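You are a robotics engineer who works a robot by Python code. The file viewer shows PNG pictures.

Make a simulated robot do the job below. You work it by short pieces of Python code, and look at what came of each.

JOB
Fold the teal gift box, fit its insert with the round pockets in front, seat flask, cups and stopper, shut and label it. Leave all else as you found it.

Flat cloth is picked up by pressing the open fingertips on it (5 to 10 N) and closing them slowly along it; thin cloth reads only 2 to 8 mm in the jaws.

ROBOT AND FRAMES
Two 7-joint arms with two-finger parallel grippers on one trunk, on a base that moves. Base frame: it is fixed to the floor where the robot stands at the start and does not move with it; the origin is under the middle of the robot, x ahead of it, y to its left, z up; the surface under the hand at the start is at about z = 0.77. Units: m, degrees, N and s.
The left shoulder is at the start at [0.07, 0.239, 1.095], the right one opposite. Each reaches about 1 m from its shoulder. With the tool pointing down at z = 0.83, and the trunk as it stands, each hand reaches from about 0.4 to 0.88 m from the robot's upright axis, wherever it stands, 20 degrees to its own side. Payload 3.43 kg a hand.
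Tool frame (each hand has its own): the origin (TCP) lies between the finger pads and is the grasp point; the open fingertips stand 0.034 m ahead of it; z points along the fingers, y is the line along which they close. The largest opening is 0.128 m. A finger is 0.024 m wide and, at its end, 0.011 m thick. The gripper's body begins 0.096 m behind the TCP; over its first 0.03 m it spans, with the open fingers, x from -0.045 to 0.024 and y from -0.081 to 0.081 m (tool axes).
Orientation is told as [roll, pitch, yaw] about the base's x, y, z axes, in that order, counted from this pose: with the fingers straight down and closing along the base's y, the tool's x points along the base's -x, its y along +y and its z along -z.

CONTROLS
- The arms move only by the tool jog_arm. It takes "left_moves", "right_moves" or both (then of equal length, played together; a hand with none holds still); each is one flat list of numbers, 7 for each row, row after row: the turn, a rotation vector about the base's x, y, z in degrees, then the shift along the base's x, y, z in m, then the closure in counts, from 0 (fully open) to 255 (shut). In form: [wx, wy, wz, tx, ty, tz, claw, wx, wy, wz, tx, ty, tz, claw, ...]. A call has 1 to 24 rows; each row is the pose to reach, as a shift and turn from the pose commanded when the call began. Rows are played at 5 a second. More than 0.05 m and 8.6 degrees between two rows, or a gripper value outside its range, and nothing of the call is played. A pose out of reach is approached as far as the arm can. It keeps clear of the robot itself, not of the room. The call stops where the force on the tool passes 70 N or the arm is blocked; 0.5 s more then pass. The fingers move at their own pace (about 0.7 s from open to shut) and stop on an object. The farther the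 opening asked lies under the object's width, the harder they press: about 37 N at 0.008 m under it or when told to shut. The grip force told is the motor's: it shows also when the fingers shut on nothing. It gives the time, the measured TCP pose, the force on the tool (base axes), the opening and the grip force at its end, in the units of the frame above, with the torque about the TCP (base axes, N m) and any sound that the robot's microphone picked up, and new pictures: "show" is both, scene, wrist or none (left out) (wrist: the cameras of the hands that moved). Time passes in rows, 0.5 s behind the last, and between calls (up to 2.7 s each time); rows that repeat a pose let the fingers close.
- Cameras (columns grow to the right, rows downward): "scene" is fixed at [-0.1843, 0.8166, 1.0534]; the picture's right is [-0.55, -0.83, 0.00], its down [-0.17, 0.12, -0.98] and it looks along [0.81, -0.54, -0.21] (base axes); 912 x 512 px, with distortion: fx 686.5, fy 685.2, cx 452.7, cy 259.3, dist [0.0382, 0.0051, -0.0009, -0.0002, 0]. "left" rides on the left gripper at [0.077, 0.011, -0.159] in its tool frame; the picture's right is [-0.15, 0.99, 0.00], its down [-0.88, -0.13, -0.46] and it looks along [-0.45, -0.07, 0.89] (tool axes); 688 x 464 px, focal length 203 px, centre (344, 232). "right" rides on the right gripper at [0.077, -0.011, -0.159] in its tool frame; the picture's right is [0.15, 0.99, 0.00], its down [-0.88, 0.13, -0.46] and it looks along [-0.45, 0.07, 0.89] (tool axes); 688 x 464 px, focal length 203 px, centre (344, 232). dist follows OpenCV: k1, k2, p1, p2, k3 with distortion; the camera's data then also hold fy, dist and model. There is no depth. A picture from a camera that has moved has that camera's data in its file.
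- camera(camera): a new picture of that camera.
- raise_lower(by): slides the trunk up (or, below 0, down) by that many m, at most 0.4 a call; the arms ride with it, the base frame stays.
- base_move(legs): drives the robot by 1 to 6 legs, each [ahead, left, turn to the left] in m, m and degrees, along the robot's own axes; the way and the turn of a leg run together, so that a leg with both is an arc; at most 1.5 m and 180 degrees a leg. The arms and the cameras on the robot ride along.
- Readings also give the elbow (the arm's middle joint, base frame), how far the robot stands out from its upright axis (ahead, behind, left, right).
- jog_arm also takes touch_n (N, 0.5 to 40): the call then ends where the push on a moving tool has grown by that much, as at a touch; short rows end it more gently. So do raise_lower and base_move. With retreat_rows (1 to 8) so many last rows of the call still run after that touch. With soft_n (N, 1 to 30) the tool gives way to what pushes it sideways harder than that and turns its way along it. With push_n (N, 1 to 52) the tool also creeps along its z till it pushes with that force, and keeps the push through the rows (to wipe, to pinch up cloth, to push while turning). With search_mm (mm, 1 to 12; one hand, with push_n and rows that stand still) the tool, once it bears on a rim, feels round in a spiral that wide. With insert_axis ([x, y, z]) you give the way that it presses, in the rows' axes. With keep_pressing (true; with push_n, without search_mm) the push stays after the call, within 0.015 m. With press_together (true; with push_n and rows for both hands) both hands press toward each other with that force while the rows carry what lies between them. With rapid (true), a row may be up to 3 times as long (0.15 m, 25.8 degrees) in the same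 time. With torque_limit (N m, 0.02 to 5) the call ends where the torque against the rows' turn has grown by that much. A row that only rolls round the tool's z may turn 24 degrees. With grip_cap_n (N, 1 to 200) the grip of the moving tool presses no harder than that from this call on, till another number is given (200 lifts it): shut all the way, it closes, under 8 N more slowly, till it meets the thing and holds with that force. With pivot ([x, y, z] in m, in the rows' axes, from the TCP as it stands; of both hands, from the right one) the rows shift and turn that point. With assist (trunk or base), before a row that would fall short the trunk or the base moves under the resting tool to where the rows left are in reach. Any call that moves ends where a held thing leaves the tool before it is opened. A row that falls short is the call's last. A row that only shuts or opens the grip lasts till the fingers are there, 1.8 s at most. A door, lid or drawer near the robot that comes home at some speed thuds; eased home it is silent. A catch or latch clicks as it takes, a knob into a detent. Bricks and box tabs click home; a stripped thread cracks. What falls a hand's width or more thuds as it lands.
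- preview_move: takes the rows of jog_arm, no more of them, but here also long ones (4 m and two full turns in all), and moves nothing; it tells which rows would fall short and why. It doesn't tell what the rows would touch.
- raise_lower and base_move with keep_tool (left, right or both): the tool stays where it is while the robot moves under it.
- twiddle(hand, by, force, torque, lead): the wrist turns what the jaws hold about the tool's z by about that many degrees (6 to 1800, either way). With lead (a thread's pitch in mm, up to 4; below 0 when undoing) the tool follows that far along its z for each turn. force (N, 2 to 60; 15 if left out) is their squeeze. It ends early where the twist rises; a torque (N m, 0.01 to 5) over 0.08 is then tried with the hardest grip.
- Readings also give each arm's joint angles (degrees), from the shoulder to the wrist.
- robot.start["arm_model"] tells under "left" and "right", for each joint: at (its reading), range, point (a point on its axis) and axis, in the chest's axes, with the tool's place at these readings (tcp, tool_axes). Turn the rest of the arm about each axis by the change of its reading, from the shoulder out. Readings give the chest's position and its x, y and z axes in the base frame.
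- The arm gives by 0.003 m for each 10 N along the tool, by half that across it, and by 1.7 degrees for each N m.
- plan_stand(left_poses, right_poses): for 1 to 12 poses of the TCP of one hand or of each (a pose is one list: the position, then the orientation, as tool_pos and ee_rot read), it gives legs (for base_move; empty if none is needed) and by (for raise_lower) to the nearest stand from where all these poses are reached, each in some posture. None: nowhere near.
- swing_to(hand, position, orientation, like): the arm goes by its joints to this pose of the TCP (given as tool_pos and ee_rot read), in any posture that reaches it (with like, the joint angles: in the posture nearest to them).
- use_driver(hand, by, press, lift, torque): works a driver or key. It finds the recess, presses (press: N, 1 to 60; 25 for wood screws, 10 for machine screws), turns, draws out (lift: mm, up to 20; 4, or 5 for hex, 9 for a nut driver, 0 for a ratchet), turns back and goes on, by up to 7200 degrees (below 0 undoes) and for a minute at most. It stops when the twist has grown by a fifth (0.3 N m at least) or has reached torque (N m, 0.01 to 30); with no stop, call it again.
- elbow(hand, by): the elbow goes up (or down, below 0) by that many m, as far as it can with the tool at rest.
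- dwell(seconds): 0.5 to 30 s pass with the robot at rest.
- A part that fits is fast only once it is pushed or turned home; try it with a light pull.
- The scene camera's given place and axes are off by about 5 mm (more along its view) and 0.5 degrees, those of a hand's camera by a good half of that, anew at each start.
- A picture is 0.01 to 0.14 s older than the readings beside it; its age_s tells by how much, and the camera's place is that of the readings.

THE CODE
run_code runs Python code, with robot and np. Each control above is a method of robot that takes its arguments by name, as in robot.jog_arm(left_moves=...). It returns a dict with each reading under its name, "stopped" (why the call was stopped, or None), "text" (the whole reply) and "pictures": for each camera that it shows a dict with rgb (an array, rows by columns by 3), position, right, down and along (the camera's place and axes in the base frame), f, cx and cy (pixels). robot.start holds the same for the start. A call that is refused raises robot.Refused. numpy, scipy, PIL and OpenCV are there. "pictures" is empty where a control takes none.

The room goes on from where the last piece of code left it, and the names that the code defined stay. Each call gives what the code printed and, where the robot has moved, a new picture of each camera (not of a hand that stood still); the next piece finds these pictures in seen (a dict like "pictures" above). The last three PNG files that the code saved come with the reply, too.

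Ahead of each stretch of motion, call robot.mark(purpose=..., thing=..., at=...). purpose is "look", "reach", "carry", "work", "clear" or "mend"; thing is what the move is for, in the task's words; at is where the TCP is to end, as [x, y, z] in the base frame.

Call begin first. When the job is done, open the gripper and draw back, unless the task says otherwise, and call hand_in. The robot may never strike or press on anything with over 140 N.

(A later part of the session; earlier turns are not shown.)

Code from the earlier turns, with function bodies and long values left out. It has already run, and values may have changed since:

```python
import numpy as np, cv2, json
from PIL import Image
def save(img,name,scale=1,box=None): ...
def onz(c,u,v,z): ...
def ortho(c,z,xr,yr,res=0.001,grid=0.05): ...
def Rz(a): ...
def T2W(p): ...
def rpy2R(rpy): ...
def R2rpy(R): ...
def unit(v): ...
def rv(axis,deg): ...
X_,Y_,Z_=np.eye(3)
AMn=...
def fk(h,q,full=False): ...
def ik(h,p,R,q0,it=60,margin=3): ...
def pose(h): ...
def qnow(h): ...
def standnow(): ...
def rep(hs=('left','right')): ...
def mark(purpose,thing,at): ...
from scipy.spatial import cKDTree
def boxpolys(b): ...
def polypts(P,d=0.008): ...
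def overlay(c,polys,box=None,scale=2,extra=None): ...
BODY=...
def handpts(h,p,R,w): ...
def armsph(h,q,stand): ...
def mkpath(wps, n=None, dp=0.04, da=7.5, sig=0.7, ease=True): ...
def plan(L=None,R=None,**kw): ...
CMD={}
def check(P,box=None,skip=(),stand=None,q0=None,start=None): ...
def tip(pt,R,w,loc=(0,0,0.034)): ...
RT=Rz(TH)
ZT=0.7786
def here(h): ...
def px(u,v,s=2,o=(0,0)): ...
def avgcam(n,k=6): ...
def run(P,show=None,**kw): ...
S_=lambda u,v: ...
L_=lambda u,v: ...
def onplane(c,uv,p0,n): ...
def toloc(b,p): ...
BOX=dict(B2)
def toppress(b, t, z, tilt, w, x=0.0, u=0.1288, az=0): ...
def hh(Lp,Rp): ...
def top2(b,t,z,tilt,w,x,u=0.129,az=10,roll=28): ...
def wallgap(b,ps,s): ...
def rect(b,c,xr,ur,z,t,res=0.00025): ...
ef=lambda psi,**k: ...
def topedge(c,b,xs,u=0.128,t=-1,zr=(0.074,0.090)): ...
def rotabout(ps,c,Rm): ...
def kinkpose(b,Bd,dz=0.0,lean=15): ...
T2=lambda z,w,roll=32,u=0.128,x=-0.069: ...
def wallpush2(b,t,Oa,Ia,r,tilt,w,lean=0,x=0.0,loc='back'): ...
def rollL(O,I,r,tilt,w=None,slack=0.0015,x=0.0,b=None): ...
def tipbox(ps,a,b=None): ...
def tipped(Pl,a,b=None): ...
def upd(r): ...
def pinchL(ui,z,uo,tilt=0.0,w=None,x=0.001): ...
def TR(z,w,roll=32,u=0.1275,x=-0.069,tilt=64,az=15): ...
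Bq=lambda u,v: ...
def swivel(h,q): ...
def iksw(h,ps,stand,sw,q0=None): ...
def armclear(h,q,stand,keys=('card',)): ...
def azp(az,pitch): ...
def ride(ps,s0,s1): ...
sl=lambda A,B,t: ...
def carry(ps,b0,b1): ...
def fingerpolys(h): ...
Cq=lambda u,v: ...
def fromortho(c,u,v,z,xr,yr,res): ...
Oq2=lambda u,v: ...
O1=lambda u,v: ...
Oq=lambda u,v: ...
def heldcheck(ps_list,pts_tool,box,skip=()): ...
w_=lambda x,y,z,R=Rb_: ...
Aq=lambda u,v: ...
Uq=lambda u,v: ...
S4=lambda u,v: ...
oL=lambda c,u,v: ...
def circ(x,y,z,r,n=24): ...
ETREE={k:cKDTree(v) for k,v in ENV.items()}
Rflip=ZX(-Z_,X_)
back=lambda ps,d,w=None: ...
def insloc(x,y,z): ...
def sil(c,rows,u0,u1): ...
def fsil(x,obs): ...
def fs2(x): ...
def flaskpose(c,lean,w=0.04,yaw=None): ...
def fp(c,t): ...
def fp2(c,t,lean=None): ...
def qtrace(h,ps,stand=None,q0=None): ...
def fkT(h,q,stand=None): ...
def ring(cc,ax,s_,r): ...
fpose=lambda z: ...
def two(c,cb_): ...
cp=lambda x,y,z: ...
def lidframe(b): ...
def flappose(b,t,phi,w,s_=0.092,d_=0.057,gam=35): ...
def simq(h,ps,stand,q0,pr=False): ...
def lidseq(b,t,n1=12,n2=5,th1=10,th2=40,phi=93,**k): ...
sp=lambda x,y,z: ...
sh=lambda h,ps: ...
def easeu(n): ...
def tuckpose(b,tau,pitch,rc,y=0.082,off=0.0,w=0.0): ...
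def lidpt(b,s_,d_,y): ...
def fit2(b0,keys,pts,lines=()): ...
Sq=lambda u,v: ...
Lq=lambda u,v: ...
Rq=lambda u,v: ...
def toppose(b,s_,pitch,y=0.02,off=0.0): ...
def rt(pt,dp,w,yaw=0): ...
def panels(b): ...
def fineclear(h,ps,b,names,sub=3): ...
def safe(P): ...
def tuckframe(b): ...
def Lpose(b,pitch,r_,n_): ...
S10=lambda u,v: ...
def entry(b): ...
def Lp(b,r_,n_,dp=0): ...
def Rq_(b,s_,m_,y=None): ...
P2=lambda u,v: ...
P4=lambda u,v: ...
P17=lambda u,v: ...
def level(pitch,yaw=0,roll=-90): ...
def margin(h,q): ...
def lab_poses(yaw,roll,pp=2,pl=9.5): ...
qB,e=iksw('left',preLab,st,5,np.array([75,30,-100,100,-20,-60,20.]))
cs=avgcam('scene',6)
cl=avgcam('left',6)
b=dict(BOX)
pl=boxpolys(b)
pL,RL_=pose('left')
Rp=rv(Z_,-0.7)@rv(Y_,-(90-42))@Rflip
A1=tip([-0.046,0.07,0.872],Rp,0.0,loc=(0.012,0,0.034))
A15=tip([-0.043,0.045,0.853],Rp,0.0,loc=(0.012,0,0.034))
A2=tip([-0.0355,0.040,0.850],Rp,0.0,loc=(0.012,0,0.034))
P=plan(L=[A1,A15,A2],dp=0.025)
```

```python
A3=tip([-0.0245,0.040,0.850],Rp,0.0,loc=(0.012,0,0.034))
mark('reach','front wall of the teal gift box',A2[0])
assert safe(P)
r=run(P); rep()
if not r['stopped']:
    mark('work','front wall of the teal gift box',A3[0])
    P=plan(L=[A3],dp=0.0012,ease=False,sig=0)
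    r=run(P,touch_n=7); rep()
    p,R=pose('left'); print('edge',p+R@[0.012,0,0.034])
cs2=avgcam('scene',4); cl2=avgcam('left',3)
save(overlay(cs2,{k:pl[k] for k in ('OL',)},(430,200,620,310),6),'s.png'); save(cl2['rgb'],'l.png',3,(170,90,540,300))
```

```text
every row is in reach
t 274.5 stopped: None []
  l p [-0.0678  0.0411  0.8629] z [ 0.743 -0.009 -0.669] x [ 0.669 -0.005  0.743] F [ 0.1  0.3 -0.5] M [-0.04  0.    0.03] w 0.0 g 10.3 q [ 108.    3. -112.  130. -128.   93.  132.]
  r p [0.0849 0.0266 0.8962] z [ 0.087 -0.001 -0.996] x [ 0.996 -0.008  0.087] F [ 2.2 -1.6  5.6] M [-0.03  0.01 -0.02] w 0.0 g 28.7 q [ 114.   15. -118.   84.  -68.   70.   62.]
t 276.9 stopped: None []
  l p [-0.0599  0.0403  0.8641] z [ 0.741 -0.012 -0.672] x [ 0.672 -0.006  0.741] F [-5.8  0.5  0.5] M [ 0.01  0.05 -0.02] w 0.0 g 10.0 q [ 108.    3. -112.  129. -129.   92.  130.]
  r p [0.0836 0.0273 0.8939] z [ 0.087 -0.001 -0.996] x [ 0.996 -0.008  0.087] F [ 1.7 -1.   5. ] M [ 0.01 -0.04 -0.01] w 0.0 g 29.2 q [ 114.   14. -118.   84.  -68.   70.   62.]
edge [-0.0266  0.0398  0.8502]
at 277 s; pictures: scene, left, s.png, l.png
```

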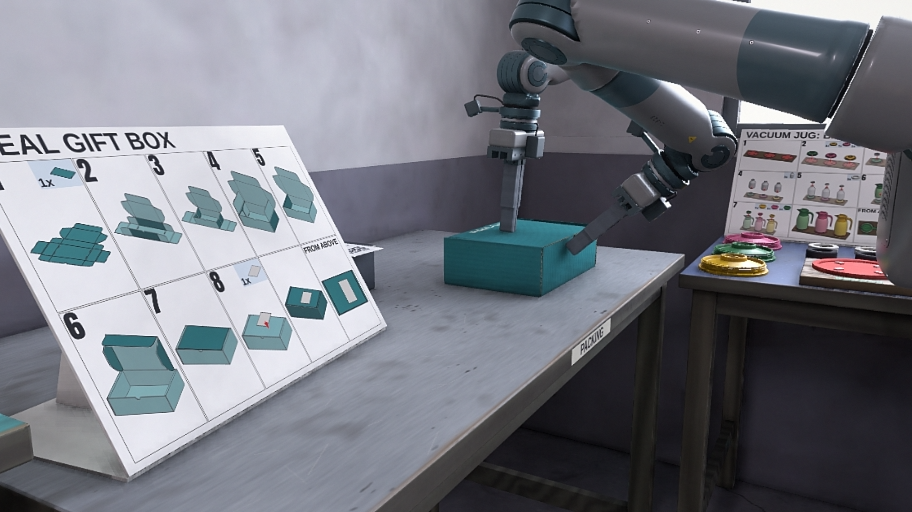

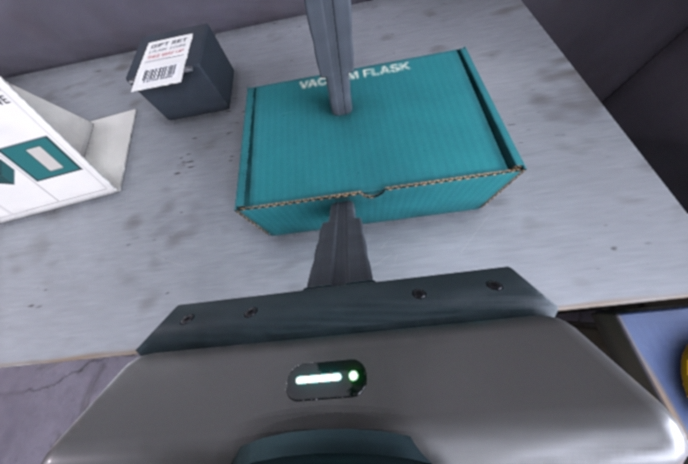

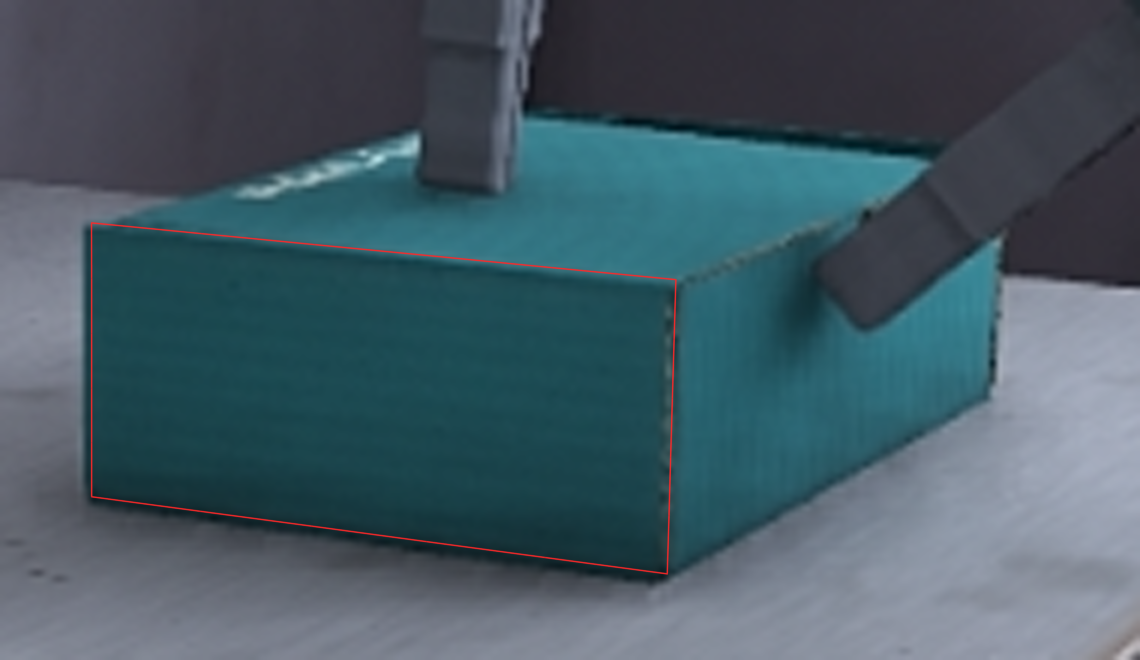

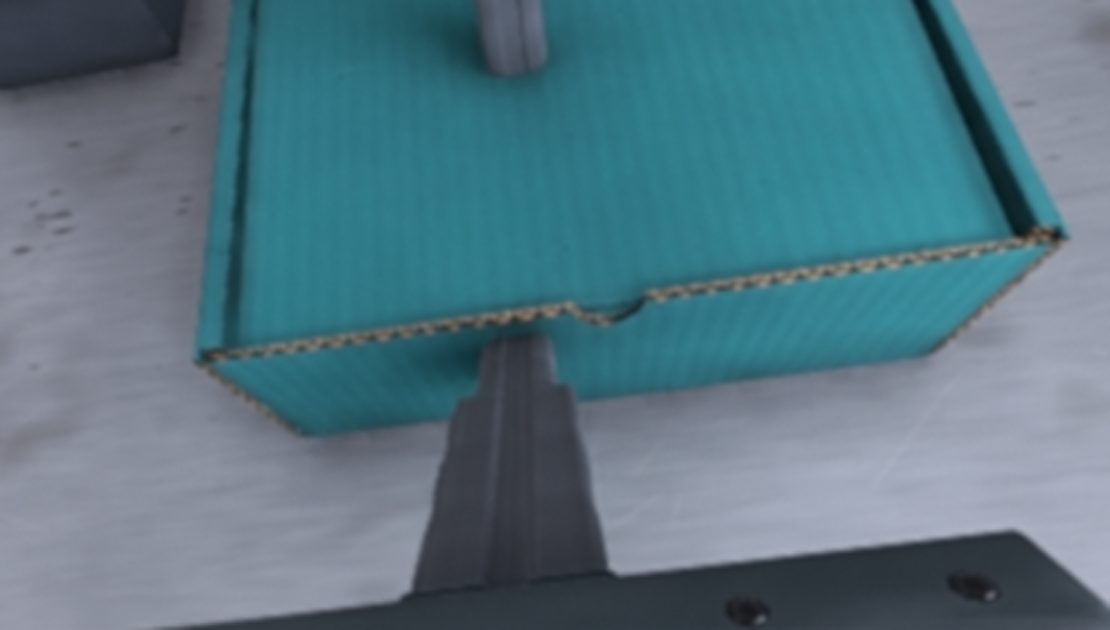

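```python
BOX['F']=89.5; BOX['lid']=90
print(AMn['left']['rg'])
st=standnow(); print(st)
p_,R_,P_,_=fk('left',qnow('left'),True); print((P_+[st[0],st[1],st[3]]).round(3), np.linalg.norm(p_-P_[5]))
print(qB)
pre,pick,place=lab_poses(-15,90)
for dx,dz in [(0,0),(0,0.12),(0,0.2),(-0.1,0),(-0.1,0.1)]:
    s=(st[0]+dx,st[1],st[2],st[3]+dz)
    print('stand',np.round(s,2))
    for sw in (10,30,50):
        o=[]
        q0=qB
        for ps in (pre,pick,place):
            q,e=iksw('left',ps,s,sw,q0); q0=q; o.append('%s e%.3f sw%.0f'%(q.round(0).astype(int),e,swivel('left',q)[0]))
        print('  ',sw,' | '.join(o))
```

```text
[[ -66.  170.]
 [ -23.  147.]
 [-147.  147.]
 [   2.  144.]
 [-164.  164.]
 [-115.  115.]
 [-172.  172.]]
(np.float64(-0.5890144434861833), np.float64(0.08149464952670653), np.float64(0.16000000000000014), np.float64(1.0615))
[[-0.524  0.245  1.062]
 [-0.524  0.321  1.062]
 [-0.402  0.328  1.101]
 [-0.111  0.316  1.181]
 [-0.133  0.217  1.132]
 [-0.24   0.044  1.026]
 [-0.199  0.044  0.99 ]] 0.23600768939217687
[ 69.6661  54.552  -94.2284 116.8932 -27.0119 -50.2734  14.9563]
stand [-0.59  0.08  0.16  1.06]
   10 [  75   52 -103  114  -31  -52   22] e0.000 sw10 | [  76   47 -103  105  -30  -48   24] e0.000 sw10 | [  85   10 -111  128   -5 -102   19] e0.000 sw10
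   30 [  95   45 -131  114  -33  -62   40] e0.000 sw30 | [  94   41 -129  105  -32  -58   43] e0.000 sw30 | [  99    3 -125  128    4 -102   39] e0.000 sw30
   50 [ 102   39 -144  114  -33  -68   50] e0.000 sw41 | [ 102   34 -144  105  -31  -64   55] e0.000 sw43 | [ 110   -7 -137  128   13  -99   59] e0.000 sw50
stand [-0.59  0.08  0.16  1.18]
   10 [  60   47 -100  102  -48  -51   32] e0.000 sw10 | [  63   43 -101   93  -47  -48   35] e0.000 sw10 | [  74    9 -120  117  -18  -98   24] e0.000 sw10
   30 [  78   42 -127  102  -45  -63   46] e0.000 sw30 | [  78   37 -126   93  -43  -59   49] e0.000 sw30 | [  86    0 -134  117   -7 -102   43] e0.000 sw30
   50 [  87   34 -144  102  -40  -72   56] e0.000 sw45 | [  88   30 -144   93  -38  -68   61] e0.000 sw47 | [  94   -9 -144  117    2 -103   57] e0.000 sw45
stand [-0.59  0.08  0.16  1.26]
   10 [ 53  43 -98  90 -58 -51  41] e0.000 sw10 | [  56   38 -100   81  -58  -47   45] e0.000 sw10 | [  67    8 -125  108  -24  -95   29] e0.000 sw10
   30 [  68   38 -124   90  -52  -63   51] e0.000 sw30 | [  69   33 -124   81  -50  -59   55] e0.000 sw30 | [  78   -2 -139  108  -12 -100   46] e0.000 sw30
   50 [  78   30 -144   90  -44  -74   62] e0.000 sw48 | [  78   26 -144   81  -42  -69   66] e0.000 sw49 | [  81   -6 -144  108   -8 -101   52] e0.000 sw37
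stand [-0.69  0.08  0.16  1.06]
   10 [  77   44 -102   95  -32  -41   28] e0.000 sw10 | [  78   39 -102   84  -33  -37   32] e0.000 sw10 | [  85   14 -108  113   -4  -84   18] e0.000 sw10
   30 [  93   39 -128   95  -33  -50   48] e0.000 sw30 | [  91   34 -126   84  -34  -45   51] e0.000 sw30 | [  99    8 -124  113    2  -84   36] e0.000 sw30
   50 [ 101   32 -144   95  -32  -57   60] e0.000 sw45 | [ 100   27 -144   84  -32  -52   65] e0.000 sw47 | [ 110   -2 -138  113    8  -83   54] e0.000 sw50
stand [-0.69  0.08  0.16  1.16]
   10 [  67   40 -100   85  -46  -41   39] e0.000 sw10 | [  68   34 -100   74  -49  -37   45] e0.000 sw10 | [  77   12 -114  106  -14  -82   23] e0.000 sw10
   30 [  81   36 -125   85  -43  -52   54] e0.000 sw30 | [  80   30 -124   74  -44  -46   58] e0.000 sw30 | [  89    5 -130  106   -6  -85   40] e0.000 sw30
   50 [  90   28 -144   85  -38  -60   66] e0.000 sw48 | [  88   23 -144   74  -38  -55   71] e0.000 sw50 | [  98   -5 -144  106    2  -86   57] e0.000 sw50
at 277 s; pictures: none, as the robot has not moved
```

```python
import itertools,time
st=standnow(); Cc_=np.array([st[0],st[1],st[3]]); Rc_=Rz(np.radians(st[2]))
Rr=pose('right')[1]
Rhov=(np.array([0.125,-0.02,0.965]),Rr,0.045)
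qRh,_,_=ik('right',Rc_.T@(Rhov[0]-Cc_),Rc_.T@Rhov[1],qnow('right'),it=60); print(qRh.round(0))
hp=handpts('right',*Rhov); aR,rR=armsph('right',qRh,st)
tRh=cKDTree(np.vstack([hp['fing'],hp['body']]))
tB=cKDTree(np.vstack([polypts(v) for k,v in boxpolys(BOX).items() if k in('lid','F','OL','OR','B')]))
def qclear(q,w=0.02):
    p,R=fkT('left',q,st); hp=handpts('left',p,R,w); H=np.vstack([hp['fing'][::7],hp['body'][::3]]); a,ra=armsph('left',q,st)
    pts=np.vstack([H,a]); rad=np.r_[np.zeros(len(H)),ra]
    d={'box':(tB.query(pts)[0]-rad).min(),'Rh':(tRh.query(pts)[0]-rad).min(),'Ra':(np.linalg.norm(pts[:,None]-aR[None],axis=2)-rad[:,None]-rR[None]).min()}
    for k in ('card','disp'): d[k]=(ETREE[k].query(pts)[0]-rad).min()
    m=pts[:,0]>-0.17; d['tab']=((pts[:,2]-rad)[m]).min()-ZT if m.any() else 1
    return p,d
def swingeval(qa,qb,n=13):
    ps=[];best={}
    for t in np.linspace(0,1,n):
        p,d=qclear(qa*(1-t)+qb*t); ps.append(p)
        for k,v in d.items(): best[k]=min(best.get(k,9),v)
    ps=np.array(ps); u=unit(ps[-1]-ps[0]); L=np.linalg.norm(ps[-1]-ps[0]); s=np.clip((ps-ps[0])@u,0,L)
    dev=np.linalg.norm(ps-ps[0]-s[:,None]*u,axis=1).max()
    return best,dev,min(ps[0,2],ps[-1,2])-ps[:,2].min(),np.linalg.norm(np.diff(ps,axis=0),axis=1).sum(),ps
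t0=time.time()
h0=here('left'); starts=[]
for x,y,z,pit,yaw in itertools.product((-0.06,0.0),(0.10,0.18),(0.93,1.0),(20,42),(0,-20,-40)):
    R=rv(Z_,yaw)@rv(Y_,-(90-pit))@Rflip; S=tip([x,y,z],R,0.02)
    Q,e=simq('left',mkpath([h0,S]),st,qnow('left'))
    if e<0.002 and Q[:,3].max()<141: starts.append(((x,y,z,pit,yaw),S,Q[-1]))
print(len(starts),time.time()-t0)
ends=[]
for x,z,pit,sw in itertools.product((0.12,0.16),(0.88,0.94),(5,15),(10,25)):
    R=rv(Y_,pit)@level(0,-15,90); E=tip([x,0.284+(0.217-x)*0.268,z],R,0.02); q,e=iksw('left',E,st,sw,qB)
    if e<0.002: ends.append(((x,z,pit,sw),E,q))
print(len(ends))
res=[]
for s in starts:
    for e in ends[::3]:
        best,dev,sink,L,ps=swingeval(s[2],e[2],9)
        res.append((L+np.linalg.norm(s[1][0]-h0[0])+np.linalg.norm(e[1][0]-pick[0]),s[0],e[0],{k:round(v,3) for k,v in best.items()},round(dev,3),round(sink,3)))
print(time.time()-t0)
ok=[r_ for r_ in res if min(r_[3][k] for k in ('box','Rh','Ra','card'))>0.035 and r_[4]<0.18 and r_[5]<0.04]
for r_ in sorted(ok,key=lambda t:t[0])[:15]: print(round(r_[0],3),*r_[1:])
print(len(ok),len(res))
```

```text
[ 116.   16. -117.   73.  -64.   78.   49.]
19 3.2899811267852783
16
10.6931312084198
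0.66 (0.0, 0.18, 0.93, 42, -40) (0.16, 0.88, 5, 25) {'box': np.float64(0.043), 'Rh': np.float64(0.11), 'Ra': np.float64(0.186), 'card': np.float64(0.08), 'disp': np.float64(0.043), 'tab': np.float64(0.029)} 0.086 0.0
0.676 (0.0, 0.1, 1.0, 42, -40) (0.16, 0.88, 5, 25) {'box': np.float64(0.069), 'Rh': np.float64(0.076), 'Ra': np.float64(0.144), 'card': np.float64(0.08), 'disp': np.float64(0.043), 'tab': np.float64(0.029)} 0.071 0.0
0.683 (0.0, 0.18, 1.0, 42, -40) (0.16, 0.88, 5, 25) {'box': np.float64(0.095), 'Rh': np.float64(0.08), 'Ra': np.float64(0.159), 'card': np.float64(0.08), 'disp': np.float64(0.043), 'tab': np.float64(0.029)} 0.081 0.0
0.692 (0.0, 0.1, 0.93, 42, -40) (0.16, 0.94, 15, 25) {'box': np.float64(0.039), 'Rh': np.float64(0.07), 'Ra': np.float64(0.148), 'card': np.float64(0.095), 'disp': np.float64(0.079), 'tab': np.float64(0.116)} 0.074 0.021
0.701 (0.0, 0.18, 0.93, 42, -40) (0.12, 0.88, 15, 25) {'box': np.float64(0.048), 'Rh': np.float64(0.122), 'Ra': np.float64(0.195), 'card': np.float64(0.081), 'disp': np.float64(0.083), 'tab': np.float64(0.056)} 0.091 0.0
0.707 (0.0, 0.18, 0.93, 42, -40) (0.16, 0.94, 15, 25) {'box': np.float64(0.054), 'Rh': np.float64(0.087), 'Ra': np.float64(0.161), 'card': np.float64(0.095), 'disp': np.float64(0.079), 'tab': np.float64(0.116)} 0.083 0.011
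0.718 (0.0, 0.1, 1.0, 42, -40) (0.12, 0.88, 15, 25) {'box': np.float64(0.098), 'Rh': np.float64(0.092), 'Ra': np.float64(0.157), 'card': np.float64(0.081), 'disp': np.float64(0.083), 'tab': np.float64(0.056)} 0.078 0.0
0.721 (0.0, 0.18, 1.0, 42, -40) (0.12, 0.88, 15, 25) {'box': np.float64(0.107), 'Rh': np.float64(0.098), 'Ra': np.float64(0.17), 'card': np.float64(0.081), 'disp': np.float64(0.083), 'tab': np.float64(0.056)} 0.082 0.0
0.723 (0.0, 0.1, 1.0, 42, -40) (0.16, 0.94, 15, 25) {'box': np.float64(0.108), 'Rh': np.float64(0.061), 'Ra': np.float64(0.122), 'card': np.float64(0.095), 'disp': np.float64(0.079), 'tab': np.float64(0.116)} 0.066 0.0
0.724 (0.0, 0.1, 0.93, 42, -40) (0.12, 0.88, 5, 10) {'box': np.float64(0.037), 'Rh': np.float64(0.096), 'Ra': np.float64(0.175), 'card': np.float64(0.08), 'disp': np.float64(0.082), 'tab': np.float64(0.029)} 0.1 0.0
0.727 (0.0, 0.18, 1.0, 42, -40) (0.16, 0.94, 15, 25) {'box': np.float64(0.12), 'Rh': np.float64(0.073), 'Ra': np.float64(0.138), 'card': np.float64(0.095), 'disp': np.float64(0.079), 'tab': np.float64(0.116)} 0.076 0.0
0.732 (0.0, 0.1, 0.93, 42, -40) (0.16, 0.94, 5, 10) {'box': np.float64(0.043), 'Rh': np.float64(0.061), 'Ra': np.float64(0.134), 'card': np.float64(0.093), 'disp': np.float64(0.076), 'tab': np.float64(0.089)} 0.091 0.012
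0.734 (-0.06, 0.1, 1.0, 42, -40) (0.16, 0.88, 5, 25) {'box': np.float64(0.069), 'Rh': np.float64(0.076), 'Ra': np.float64(0.156), 'card': np.float64(0.08), 'disp': np.float64(0.043), 'tab': np.float64(0.029)} 0.074 0.0
0.737 (0.0, 0.18, 0.93, 42, -40) (0.12, 0.88, 5, 10) {'box': np.float64(0.045), 'Rh': np.float64(0.113), 'Ra': np.float64(0.183), 'card': np.float64(0.08), 'disp': np.float64(0.082), 'tab': np.float64(0.029)} 0.107 0.0
0.746 (0.0, 0.18, 0.93, 42, -40) (0.16, 0.94, 5, 10) {'box': np.float64(0.052), 'Rh': np.float64(0.076), 'Ra': np.float64(0.148), 'card': np.float64(0.093), 'disp': np.float64(0.076), 'tab': np.float64(0.089)} 0.105 0.004
70 114
at 277 s; pictures: none, as the robot has not moved
```

```python
Rhov=(np.array([0.108,0.004,0.965]),rv(Z_,-0.7)@Rflip,0.045)
print(Rhov[1].round(3))
qRh,_,_=ik('right',Rc_.T@(Rhov[0]-Cc_),Rc_.T@Rhov[1],qnow('right'),it=60); print(qRh.round(0))
hp=handpts('right',*Rhov); aR,rR=armsph('right',qRh,st); tRh=cKDTree(np.vstack([hp['fing'],hp['body']]))
h0=here('left'); hr=here('right')
S0=(h0[0]+[-0.022,0.004,0.012],h0[1],0.0)
S1=tip([-0.04,0.09,0.92],rv(Z_,-18)@rv(Y_,-48)@Rflip,0.01)
S=tip([0.0,0.18,0.975],rv(Z_,-40)@rv(Y_,-48)@Rflip,0.022)
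P=plan(L=[S0,S1,S],R=[(hr[0]+[0,0,0.02],hr[1],0.0),Rhov],sig=0.5)
print(safe(P)); qq=check(P,BOX); fineclear('left',[h0]+P['left'][:4],BOX,['F','lid'])
E=tip([0.135,0.284+(0.217-0.135)*0.268,0.895],rv(Y_,12)@level(0,-15,90),0.022)
for sw in (10,20,30):
    qE,e=iksw('left',E,st,sw,qB); best,dev,sink,L,ps=swingeval(qq['left'],qE,15); print(sw,qE.round(0),e,{k:round(float(v),3) for k,v in best.items()},dev,sink,L)
print(ps.round(3))
```

```text
[[ 1.    -0.012  0.   ]
 [-0.012 -1.     0.   ]
 [ 0.     0.    -1.   ]]
[ 115.   14. -116.   70.  -60.   82.   49.]
every row is in reach
True
rows 7 ik {'left': array([0.   , 0.001]), 'right': array([0., 0.])} q {'left': array([ 128.,   47., -120.,  132., -114.,   39.,   60.]), 'right': array([ 115.,   14., -115.,   70.,  -60.,   82.,   49.])}
  near: r-fing-b_lid 0.010@0, l-fing-b_F 0.015@0, l-fing-b_tuck 0.019@0, l-fing-b_lid 0.019@0
1 {'F': 0.0033, 'lid': 0.0078} zmin 0.8369
2 {'F': 0.0181, 'lid': 0.0221} zmin 0.8555
3 {'F': 0.0341, 'lid': 0.0381} zmin 0.8828
4 {'F': 0.0505, 'lid': 0.0533} zmin 0.9087
10 [  86.   58. -105.  124.   -8.  -52.   12.] 4.578345137807567e-16 {'box': 0.092, 'Rh': 0.063, 'Ra': 0.135, 'card': 0.084, 'disp': 0.073, 'tab': 0.063} 0.09588585310947519 0.0 0.44681118456681823
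20 [  99.   54. -122.  124.  -13.  -53.   23.] 4.66447723750334e-15 {'box': 0.089, 'Rh': 0.072, 'Ra': 0.148, 'card': 0.084, 'disp': 0.073, 'tab': 0.063} 0.08655877526458901 0.0 0.41296511014145665
30 [ 108.   50. -136.  124.  -16.  -56.   35.] 1.8252457174248342e-16 {'box': 0.083, 'Rh': 0.084, 'Ra': 0.161, 'card': 0.084, 'disp': 0.073, 'tab': 0.063} 0.08390915136144673 0.0 0.3923895108572345
[[-0.019  0.196  0.998]
 [-0.038  0.179  0.982]
 [-0.053  0.163  0.973]
 [-0.064  0.149  0.971]
 [-0.068  0.137  0.974]
 [-0.066  0.129  0.979]
 [-0.057  0.125  0.986]
 [-0.041  0.127  0.991]
 [-0.021  0.136  0.994]
 [ 0.004  0.15   0.992]
 [ 0.029  0.171  0.985]
 [ 0.054  0.199  0.972]
 [ 0.076  0.233  0.953]
 [ 0.093  0.272  0.93 ]
 [ 0.103  0.315  0.902]]
at 277 s; pictures: scene
```

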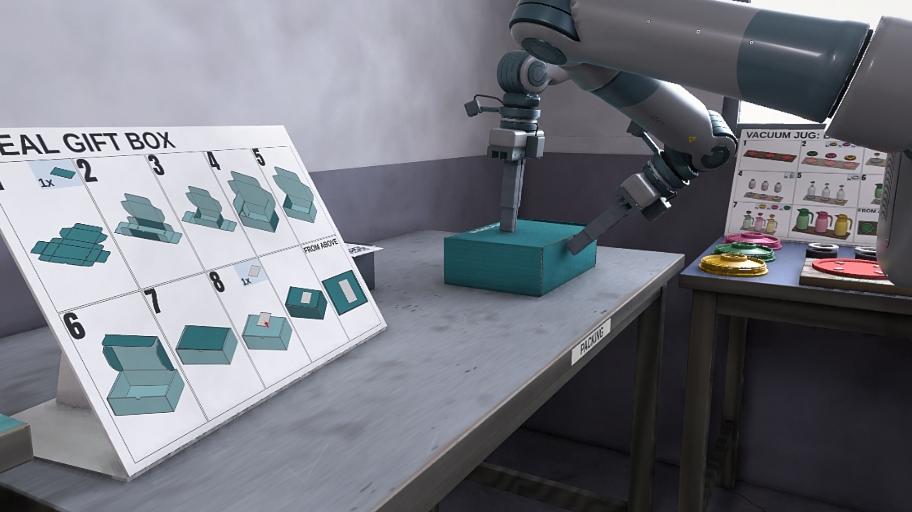

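```python
qE,e=iksw('left',E,st,20,qB)
out=[]
for x,y,z,pit,yaw,rol in itertools.product((-0.03,0.0),(0.09,0.13),(0.95,),(30,40),(-45,-60,-70),(0,)):
    S=tip([x,y,z],rv(Z_,yaw)@rv(Y_,-(90-pit))@Rflip,0.022)
    pth=mkpath([h0,S0,S]); Q,e=simq('left',pth,st,qnow('left'))
    if e>0.002 or Q[:,3].max()>140: continue
    best,dev,sink,L,ps=swingeval(Q[-1],qE,11)
    out.append((round(L+np.linalg.norm(S[0]-h0[0]),3),(x,y,z,pit,yaw),Q[-1].round(0),Q[:,3].max().round(0),{k:round(float(v),3) for k,v in best.items()},round(dev,3),round(sink,3)))
for o in sorted(out,key=lambda t:t[0])[:10]: print(*o)
```

```text
0.438 (0.0, 0.13, 0.95, 40, -70) [ 120.   45. -121.  118.  -65.   24.  -13.] 137.0 {'box': 0.09, 'Rh': 0.076, 'Ra': 0.156, 'card': 0.084, 'disp': 0.073, 'tab': 0.063} 0.055 0.0
0.454 (-0.03, 0.09, 0.95, 40, -70) [ 126.   38. -128.  123.  -75.   15.    4.] 138.0 {'box': 0.091, 'Rh': 0.068, 'Ra': 0.141, 'card': 0.084, 'disp': 0.073, 'tab': 0.063} 0.063 0.0
0.457 (-0.03, 0.13, 0.95, 40, -70) [ 124.   45. -125.  123.  -69.   20.   -6.] 139.0 {'box': 0.09, 'Rh': 0.077, 'Ra': 0.156, 'card': 0.084, 'disp': 0.073, 'tab': 0.063} 0.065 0.0
0.487 (0.0, 0.13, 0.95, 40, -60) [ 137.   34. -144.  124.  -99.    4.   36.] 137.0 {'box': 0.09, 'Rh': 0.063, 'Ra': 0.142, 'card': 0.084, 'disp': 0.073, 'tab': 0.063} 0.06 0.0
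0.496 (0.0, 0.09, 0.95, 30, -70) [ 126.   38. -136.  120. -145.   -3.   70.] 138.0 {'box': 0.089, 'Rh': 0.053, 'Ra': 0.131, 'card': 0.084, 'disp': 0.073, 'tab': 0.063} 0.071 0.0
0.502 (0.0, 0.09, 0.95, 40, -60) [ 132.   32. -136.  123. -115.   10.   54.] 136.0 {'box': 0.088, 'Rh': 0.052, 'Ra': 0.129, 'card': 0.084, 'disp': 0.073, 'tab': 0.063} 0.058 0.0
0.503 (-0.03, 0.09, 0.95, 30, -70) [ 126.   40. -134.  126. -146.    1.   70.] 140.0 {'box': 0.089, 'Rh': 0.063, 'Ra': 0.137, 'card': 0.084, 'disp': 0.073, 'tab': 0.063} 0.075 0.0
0.507 (0.0, 0.13, 0.95, 30, -70) [ 130.   41. -142.  120. -146.   -9.   68.] 139.0 {'box': 0.089, 'Rh': 0.061, 'Ra': 0.14, 'card': 0.084, 'disp': 0.073, 'tab': 0.063} 0.074 0.0
0.523 (-0.03, 0.09, 0.95, 40, -60) [ 131.   35. -132.  129. -120.   16.   59.] 138.0 {'box': 0.084, 'Rh': 0.063, 'Ra': 0.135, 'card': 0.084, 'disp': 0.073, 'tab': 0.063} 0.066 0.0
0.523 (0.0, 0.09, 0.95, 30, -60) [ 121.   41. -127.  127. -147.   15.   75.] 138.0 {'box': 0.076, 'Rh': 0.069, 'Ra': 0.145, 'card': 0.084, 'disp': 0.073, 'tab': 0.063} 0.055 0.0
at 277 s; pictures: none, as the robot has not moved
```

```python
S1=tip([-0.04,0.085,0.91],rv(Z_,-20)@rv(Y_,-48)@Rflip,0.01)
S=tip([0.0,0.15,0.955],rv(Z_,-45)@rv(Y_,-48)@Rflip,0.022)
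P=plan(L=[S0,S1,S],R=[(hr[0]+[0,0,0.02],hr[1],0.0),Rhov],sig=0.5)
qq=check(P,BOX); best,dev,sink,L,ps=swingeval(qq['left'],qE,15); print({k:round(float(v),3) for k,v in best.items()},dev,sink,L)
assert safe(P) and min(best.values())>0.05
mark('clear','lid of the teal gift box',S[0])
r=run(P); rep()
cs2=avgcam('scene',4); cr=avgcam('right',4)
save(overlay(cs2,{k:pl[k] for k in ('OL',)},(430,200,620,310),6),'s.png'); save(cr['rgb'],'r.png',3,(170,90,540,300))
```

```text
rows 8 ik {'left': array([0.   , 0.001]), 'right': array([0., 0.])} q {'left': array([ 127.,   43., -123.,  130., -117.,   34.,   61.]), 'right': array([ 115.,   14., -115.,   70.,  -60.,   82.,   49.])}
  near: r-fing-b_lid 0.009@0, l-fing-b_F 0.014@0, l-fing-b_tuck 0.018@0, l-fing-b_lid 0.018@0
{'box': 0.074, 'Rh': 0.071, 'Ra': 0.147, 'card': 0.084, 'disp': 0.073, 'tab': 0.063} 0.07363897720485678 0.0 0.4057144436458407
every row is in reach
off right [-0.002   0.0013 -0.004 ]
t 280.3 stopped: None []
  l p [-0.0182  0.1669  0.9767] z [ 0.522 -0.53  -0.668] x [ 0.475 -0.469  0.744] F [-0.4 -0.   0.3] M [ 0.02 -0.03 -0.03] w 0.0221 g 0.0 q [ 128.   43. -123.  131. -117.   34.   61.]
  r p [0.106  0.0053 0.961 ] z [ 0.     0.003 -1.   ] x [ 1.    -0.006  0.   ] F [-0.3 -0.4  0.6] M [-0.    0.04  0.01] w 0.0449 g 0.1 q [ 116.   14. -115.   72.  -61.   82.   50.]
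at 280 s; pictures: scene, right, left, s.png, r.png
```

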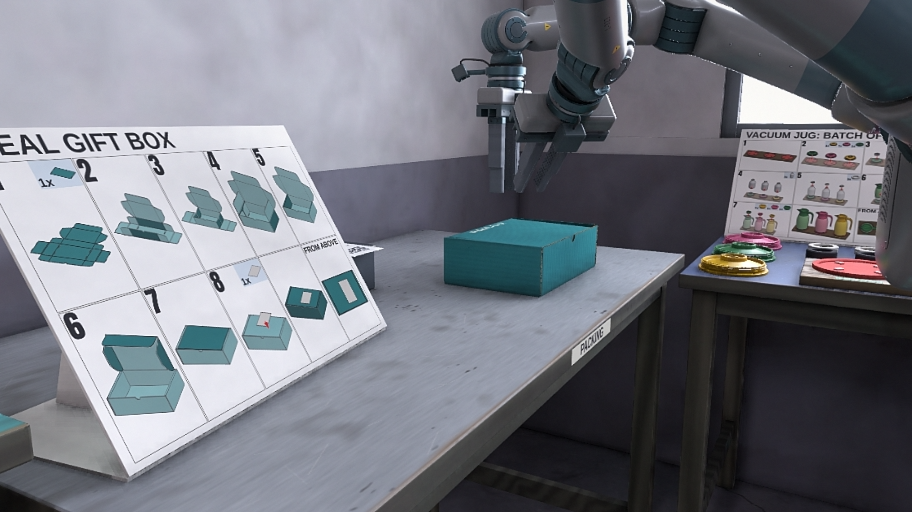

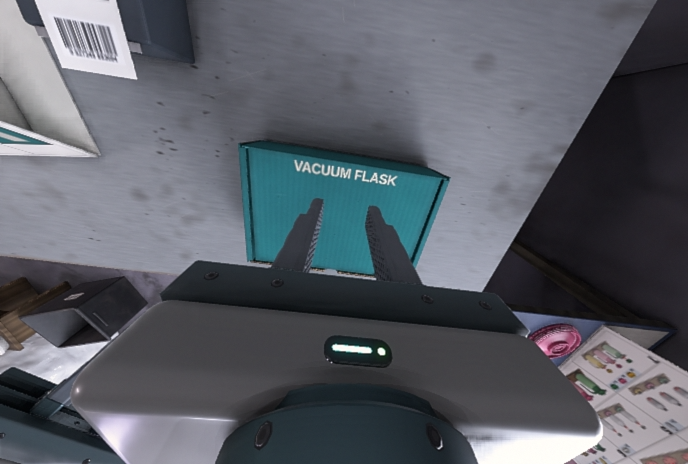

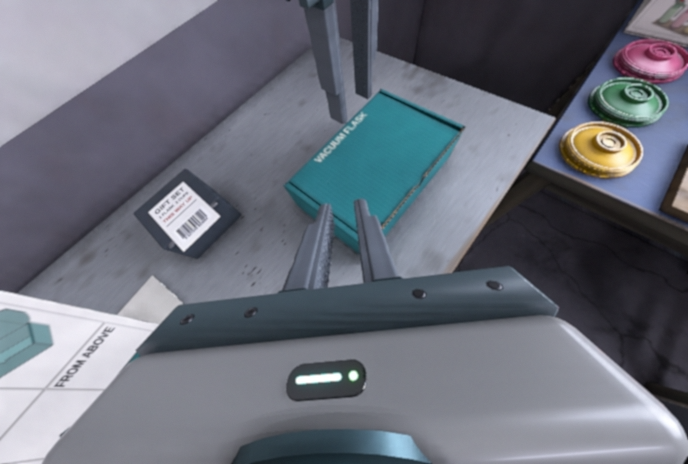

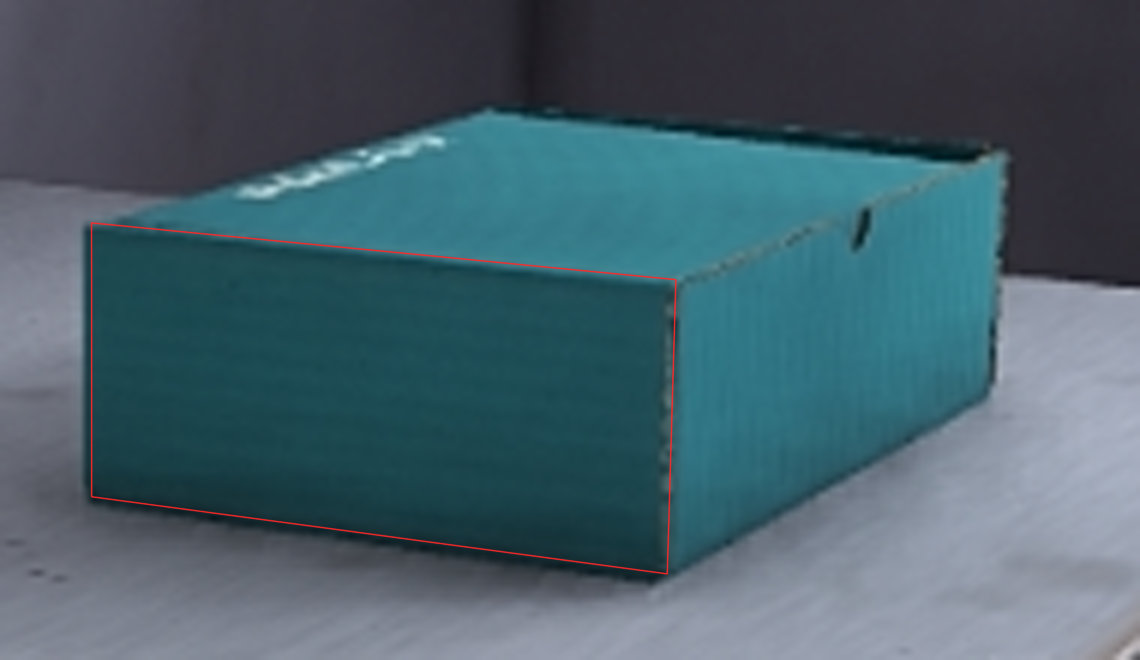

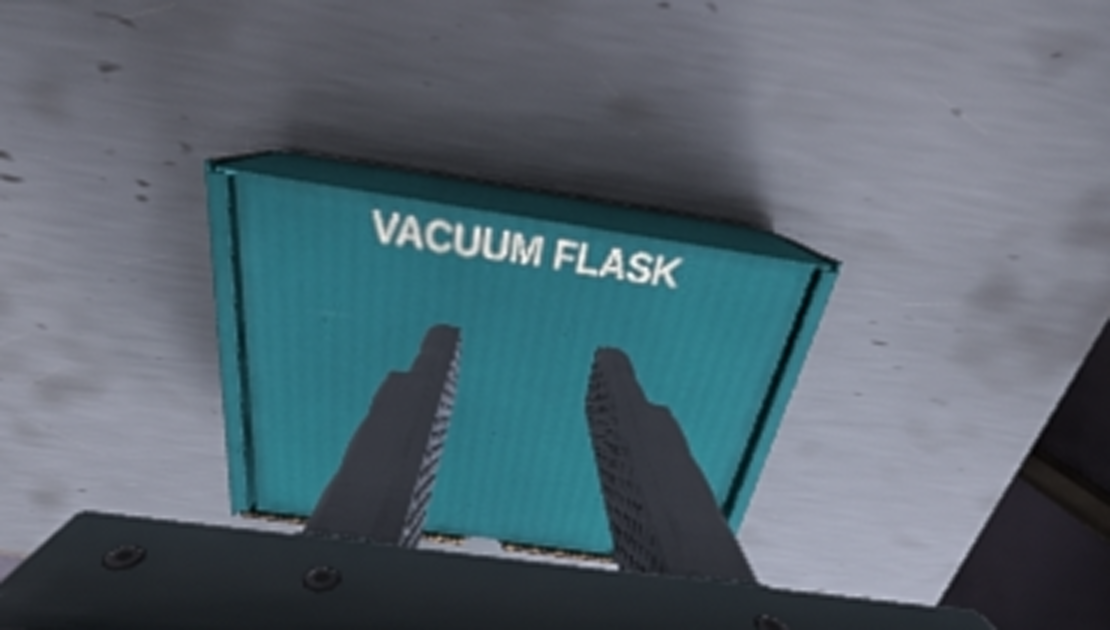

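```python
CMD.pop('right',None)
cl=avgcam('left',6); cr=avgcam('right',6); cS=avgcam('scene',6); clA,crA=cl,cr
LAB=np.array([[0.2025,0.2455,0.8553],[0.2025,0.3225,0.8553],[0.318,0.3225,0.8553],[0.318,0.2455,0.8553]])
save(overlay(cl,{'l':LAB},(120,155,260,270),8),'l.png'); save(overlay(cr,{'l':LAB},(10,0,200,100),6),'r.png')
a=ortho(cl,0.8553,(0.17,0.36),(0.2,0.37),0.0003,0.01); b_=ortho(cr,0.8553,(0.17,0.36),(0.2,0.37),0.0003,0.01)
Image.fromarray(np.hstack([a,b_])).save('o.png')
```

```text
at 280 s; pictures: l.png, r.png, o.png
```

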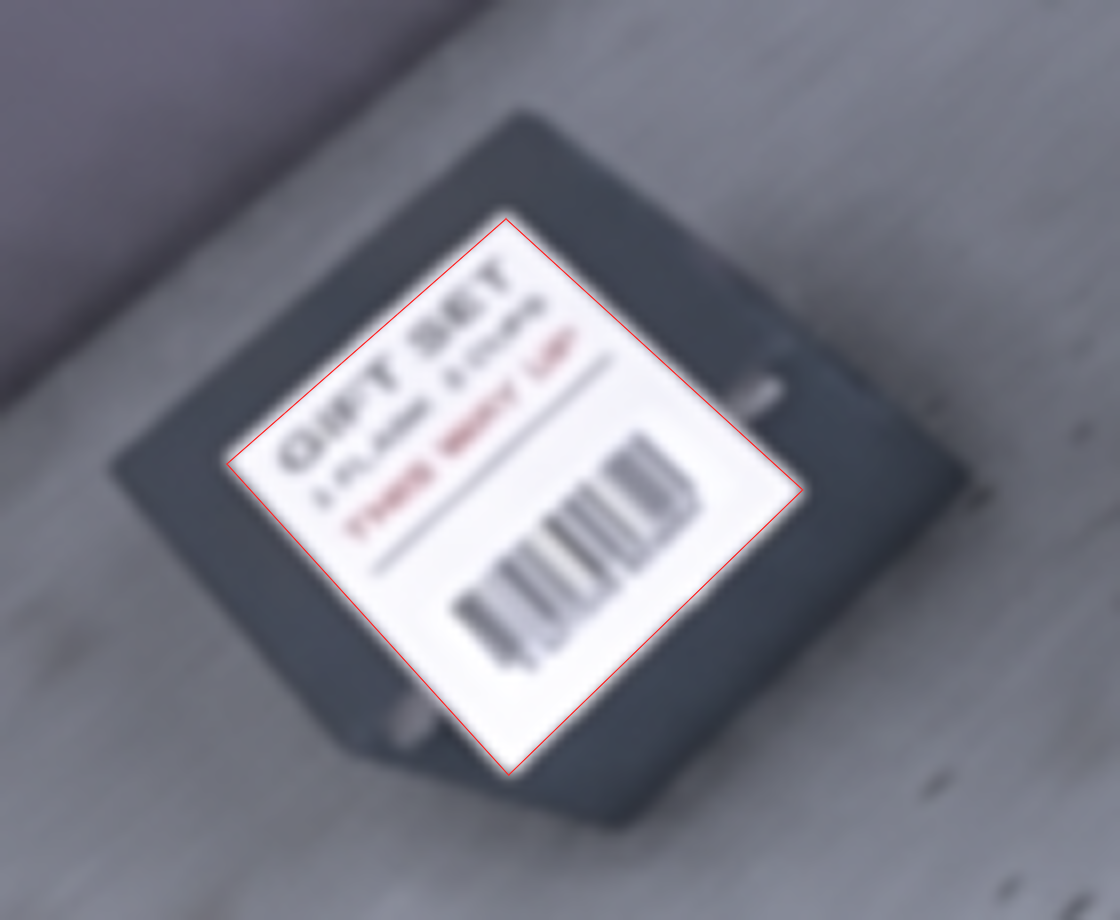

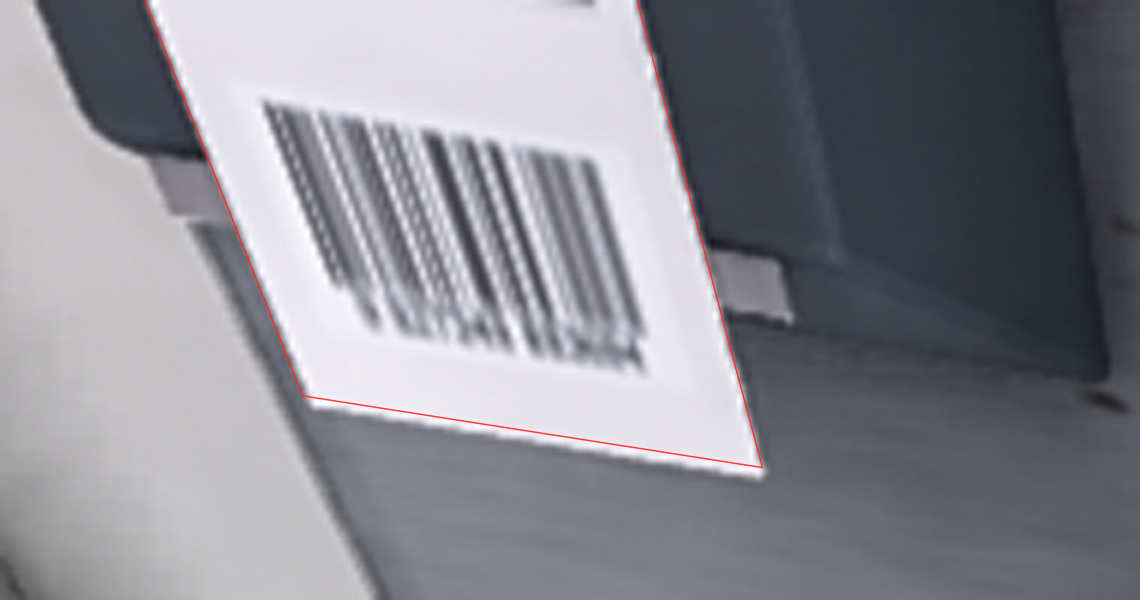

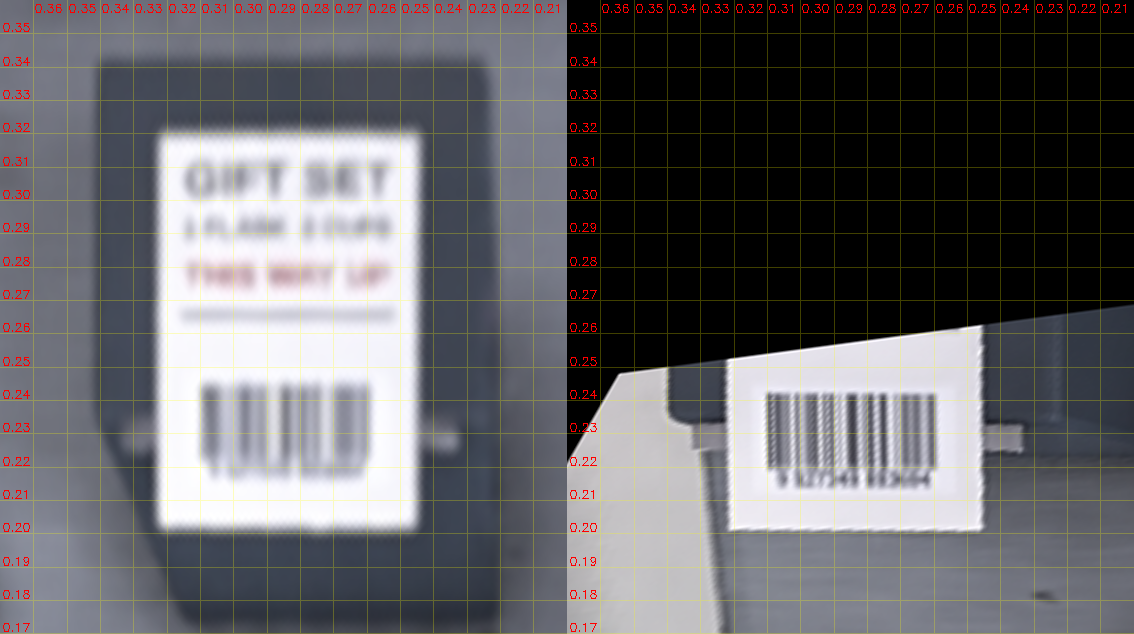

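```python
hp=handpts('right',*here('right')); aR,rR=armsph('right',qnow('right'),st); tRh=cKDTree(np.vstack([hp['fing'],hp['body']]))
best,dev,sink,L,ps=swingeval(qnow('left'),qE,21); print({k:round(float(v),3) for k,v in best.items()},dev,sink,L, qE.round(1))
Ew=T2W(E[0]); Eo=R2rpy(RT@E[1]); print(Ew,Eo, np.abs(RT.T@rpy2R(Eo)-E[1]).max())
assert min(best.values())>0.05 and np.abs(RT.T@rpy2R(Eo)-E[1]).max()<1e-6
mark('reach','label',E[0])
r=upd(robot.swing_to(hand='left',position=[float(v) for v in Ew],orientation=[float(v) for v in Eo],like=[float(v) for v in qE])); CMD.pop('left',None)
print(r['text'][:600]); rep()
```

```text
{'box': 0.08, 'Rh': 0.066, 'Ra': 0.146, 'card': 0.084, 'disp': 0.073, 'tab': 0.063} 0.07312349842122709 0.0 0.4100676480113485 [  98.5   54.4 -121.8  124.2  -12.6  -53.3   23.5]
[0.6441 0.3273 0.9018] [ 78.3976  -3.0847 -76.9465] 3.3306690738754696e-16
time_s: 284.5
left_tool_pos: [0.6442, 0.3266, 0.9021]
left_ee_rot: [78.5, -3.2, -76.9]
left_wrist_force: [0.0, 0.1, -1.3]
left_wrist_torque: [-0.03, 0.03, 0.0]
left_gripper_width: 0.0221
left_grasp_force: 0.0
left_joint angles: [96.9, 55.8, -118.1, 125.5, -10.9, -53.7, 20.2]
left_elbow: [0.1612, 0.4645, 1.0724]
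right_tool_pos: [0.7908, 0.0551, 0.9611]
right_ee_rot: [-0.2, 0.0, -152.6]
right_wrist_force: [0.5, -0.3, 0.6]
right_wrist_torque: [-0.03, 0.02, 0.0]
right_gripper_width: 0.0449
right_grasp_force: 0.2
right_joint angles: [115.8, 14.4, -114.8, 71.9, -60.6, 82.0, 50.5]
right_elbow: [0.688
t 284.5 stopped: None []
  l p [0.1026 0.3141 0.9021] z [ 0.945 -0.258 -0.199] x [ 0.252  0.966 -0.056] F [ 0.   0.1 -1.3] M [-0.01  0.04  0.  ] w 0.0221 g 0.0 q [  97.   56. -118.  126.  -11.  -54.   20.]
  r p [0.106  0.0056 0.9611] z [ 0.     0.003 -1.   ] x [ 1.    -0.006  0.   ] F [ 0.3 -0.5  0.6] M [-0.02  0.03  0.  ] w 0.0449 g 0.2 q [ 116.   14. -115.   72.  -61.   82.   50.]
at 285 s; pictures: scene, left
```

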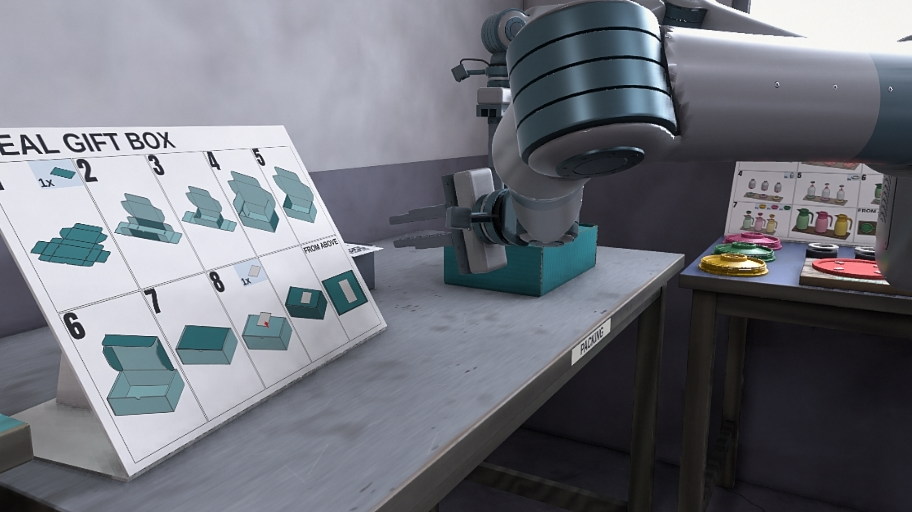

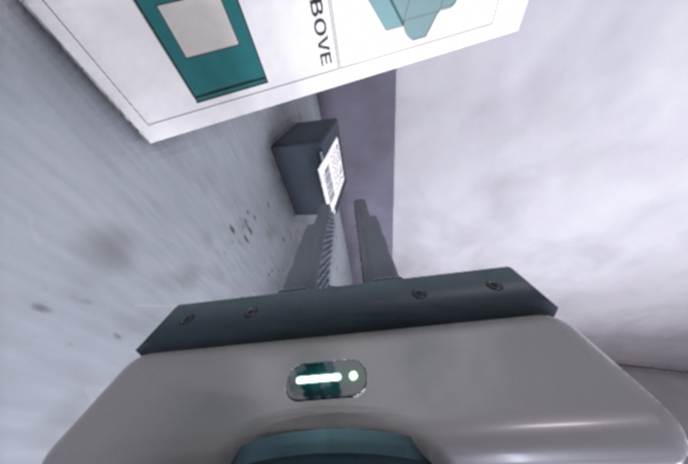

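```python
cl=avgcam('left',6); cS=avgcam('scene',4); clB=cl
LAB=np.array([[0.2012,0.2455,0.8553],[0.2012,0.322,0.8553],[0.3185,0.322,0.8553],[0.3185,0.2455,0.8553]])
p,R=pose('left'); w=0.0221
fing={'f%d'%i:np.array([[-.012,s*w/2,.034],[.012,s*w/2,.034],[.012,s*w/2,-.012],[-.012,s*w/2,-.012]])@R.T+p for i,s in enumerate((1,-1))}
save(overlay(cl,{'l':LAB,**fing},(265,110,385,250),7),'l.png')
body={'b':np.array([[.024,-.068,-.096],[.024,.068,-.096],[.024,.068,-.16],[.024,-.068,-.16]])@R.T+p}
save(overlay(cS,{'l':LAB,**fing,**body},(340,150,600,300),4),'s.png')
print(BODY.min(0),BODY.max(0))
```

```text
[-0.045 -0.085 -0.175] [ 0.035  0.085 -0.096]
at 285 s; pictures: l.png, s.png
```

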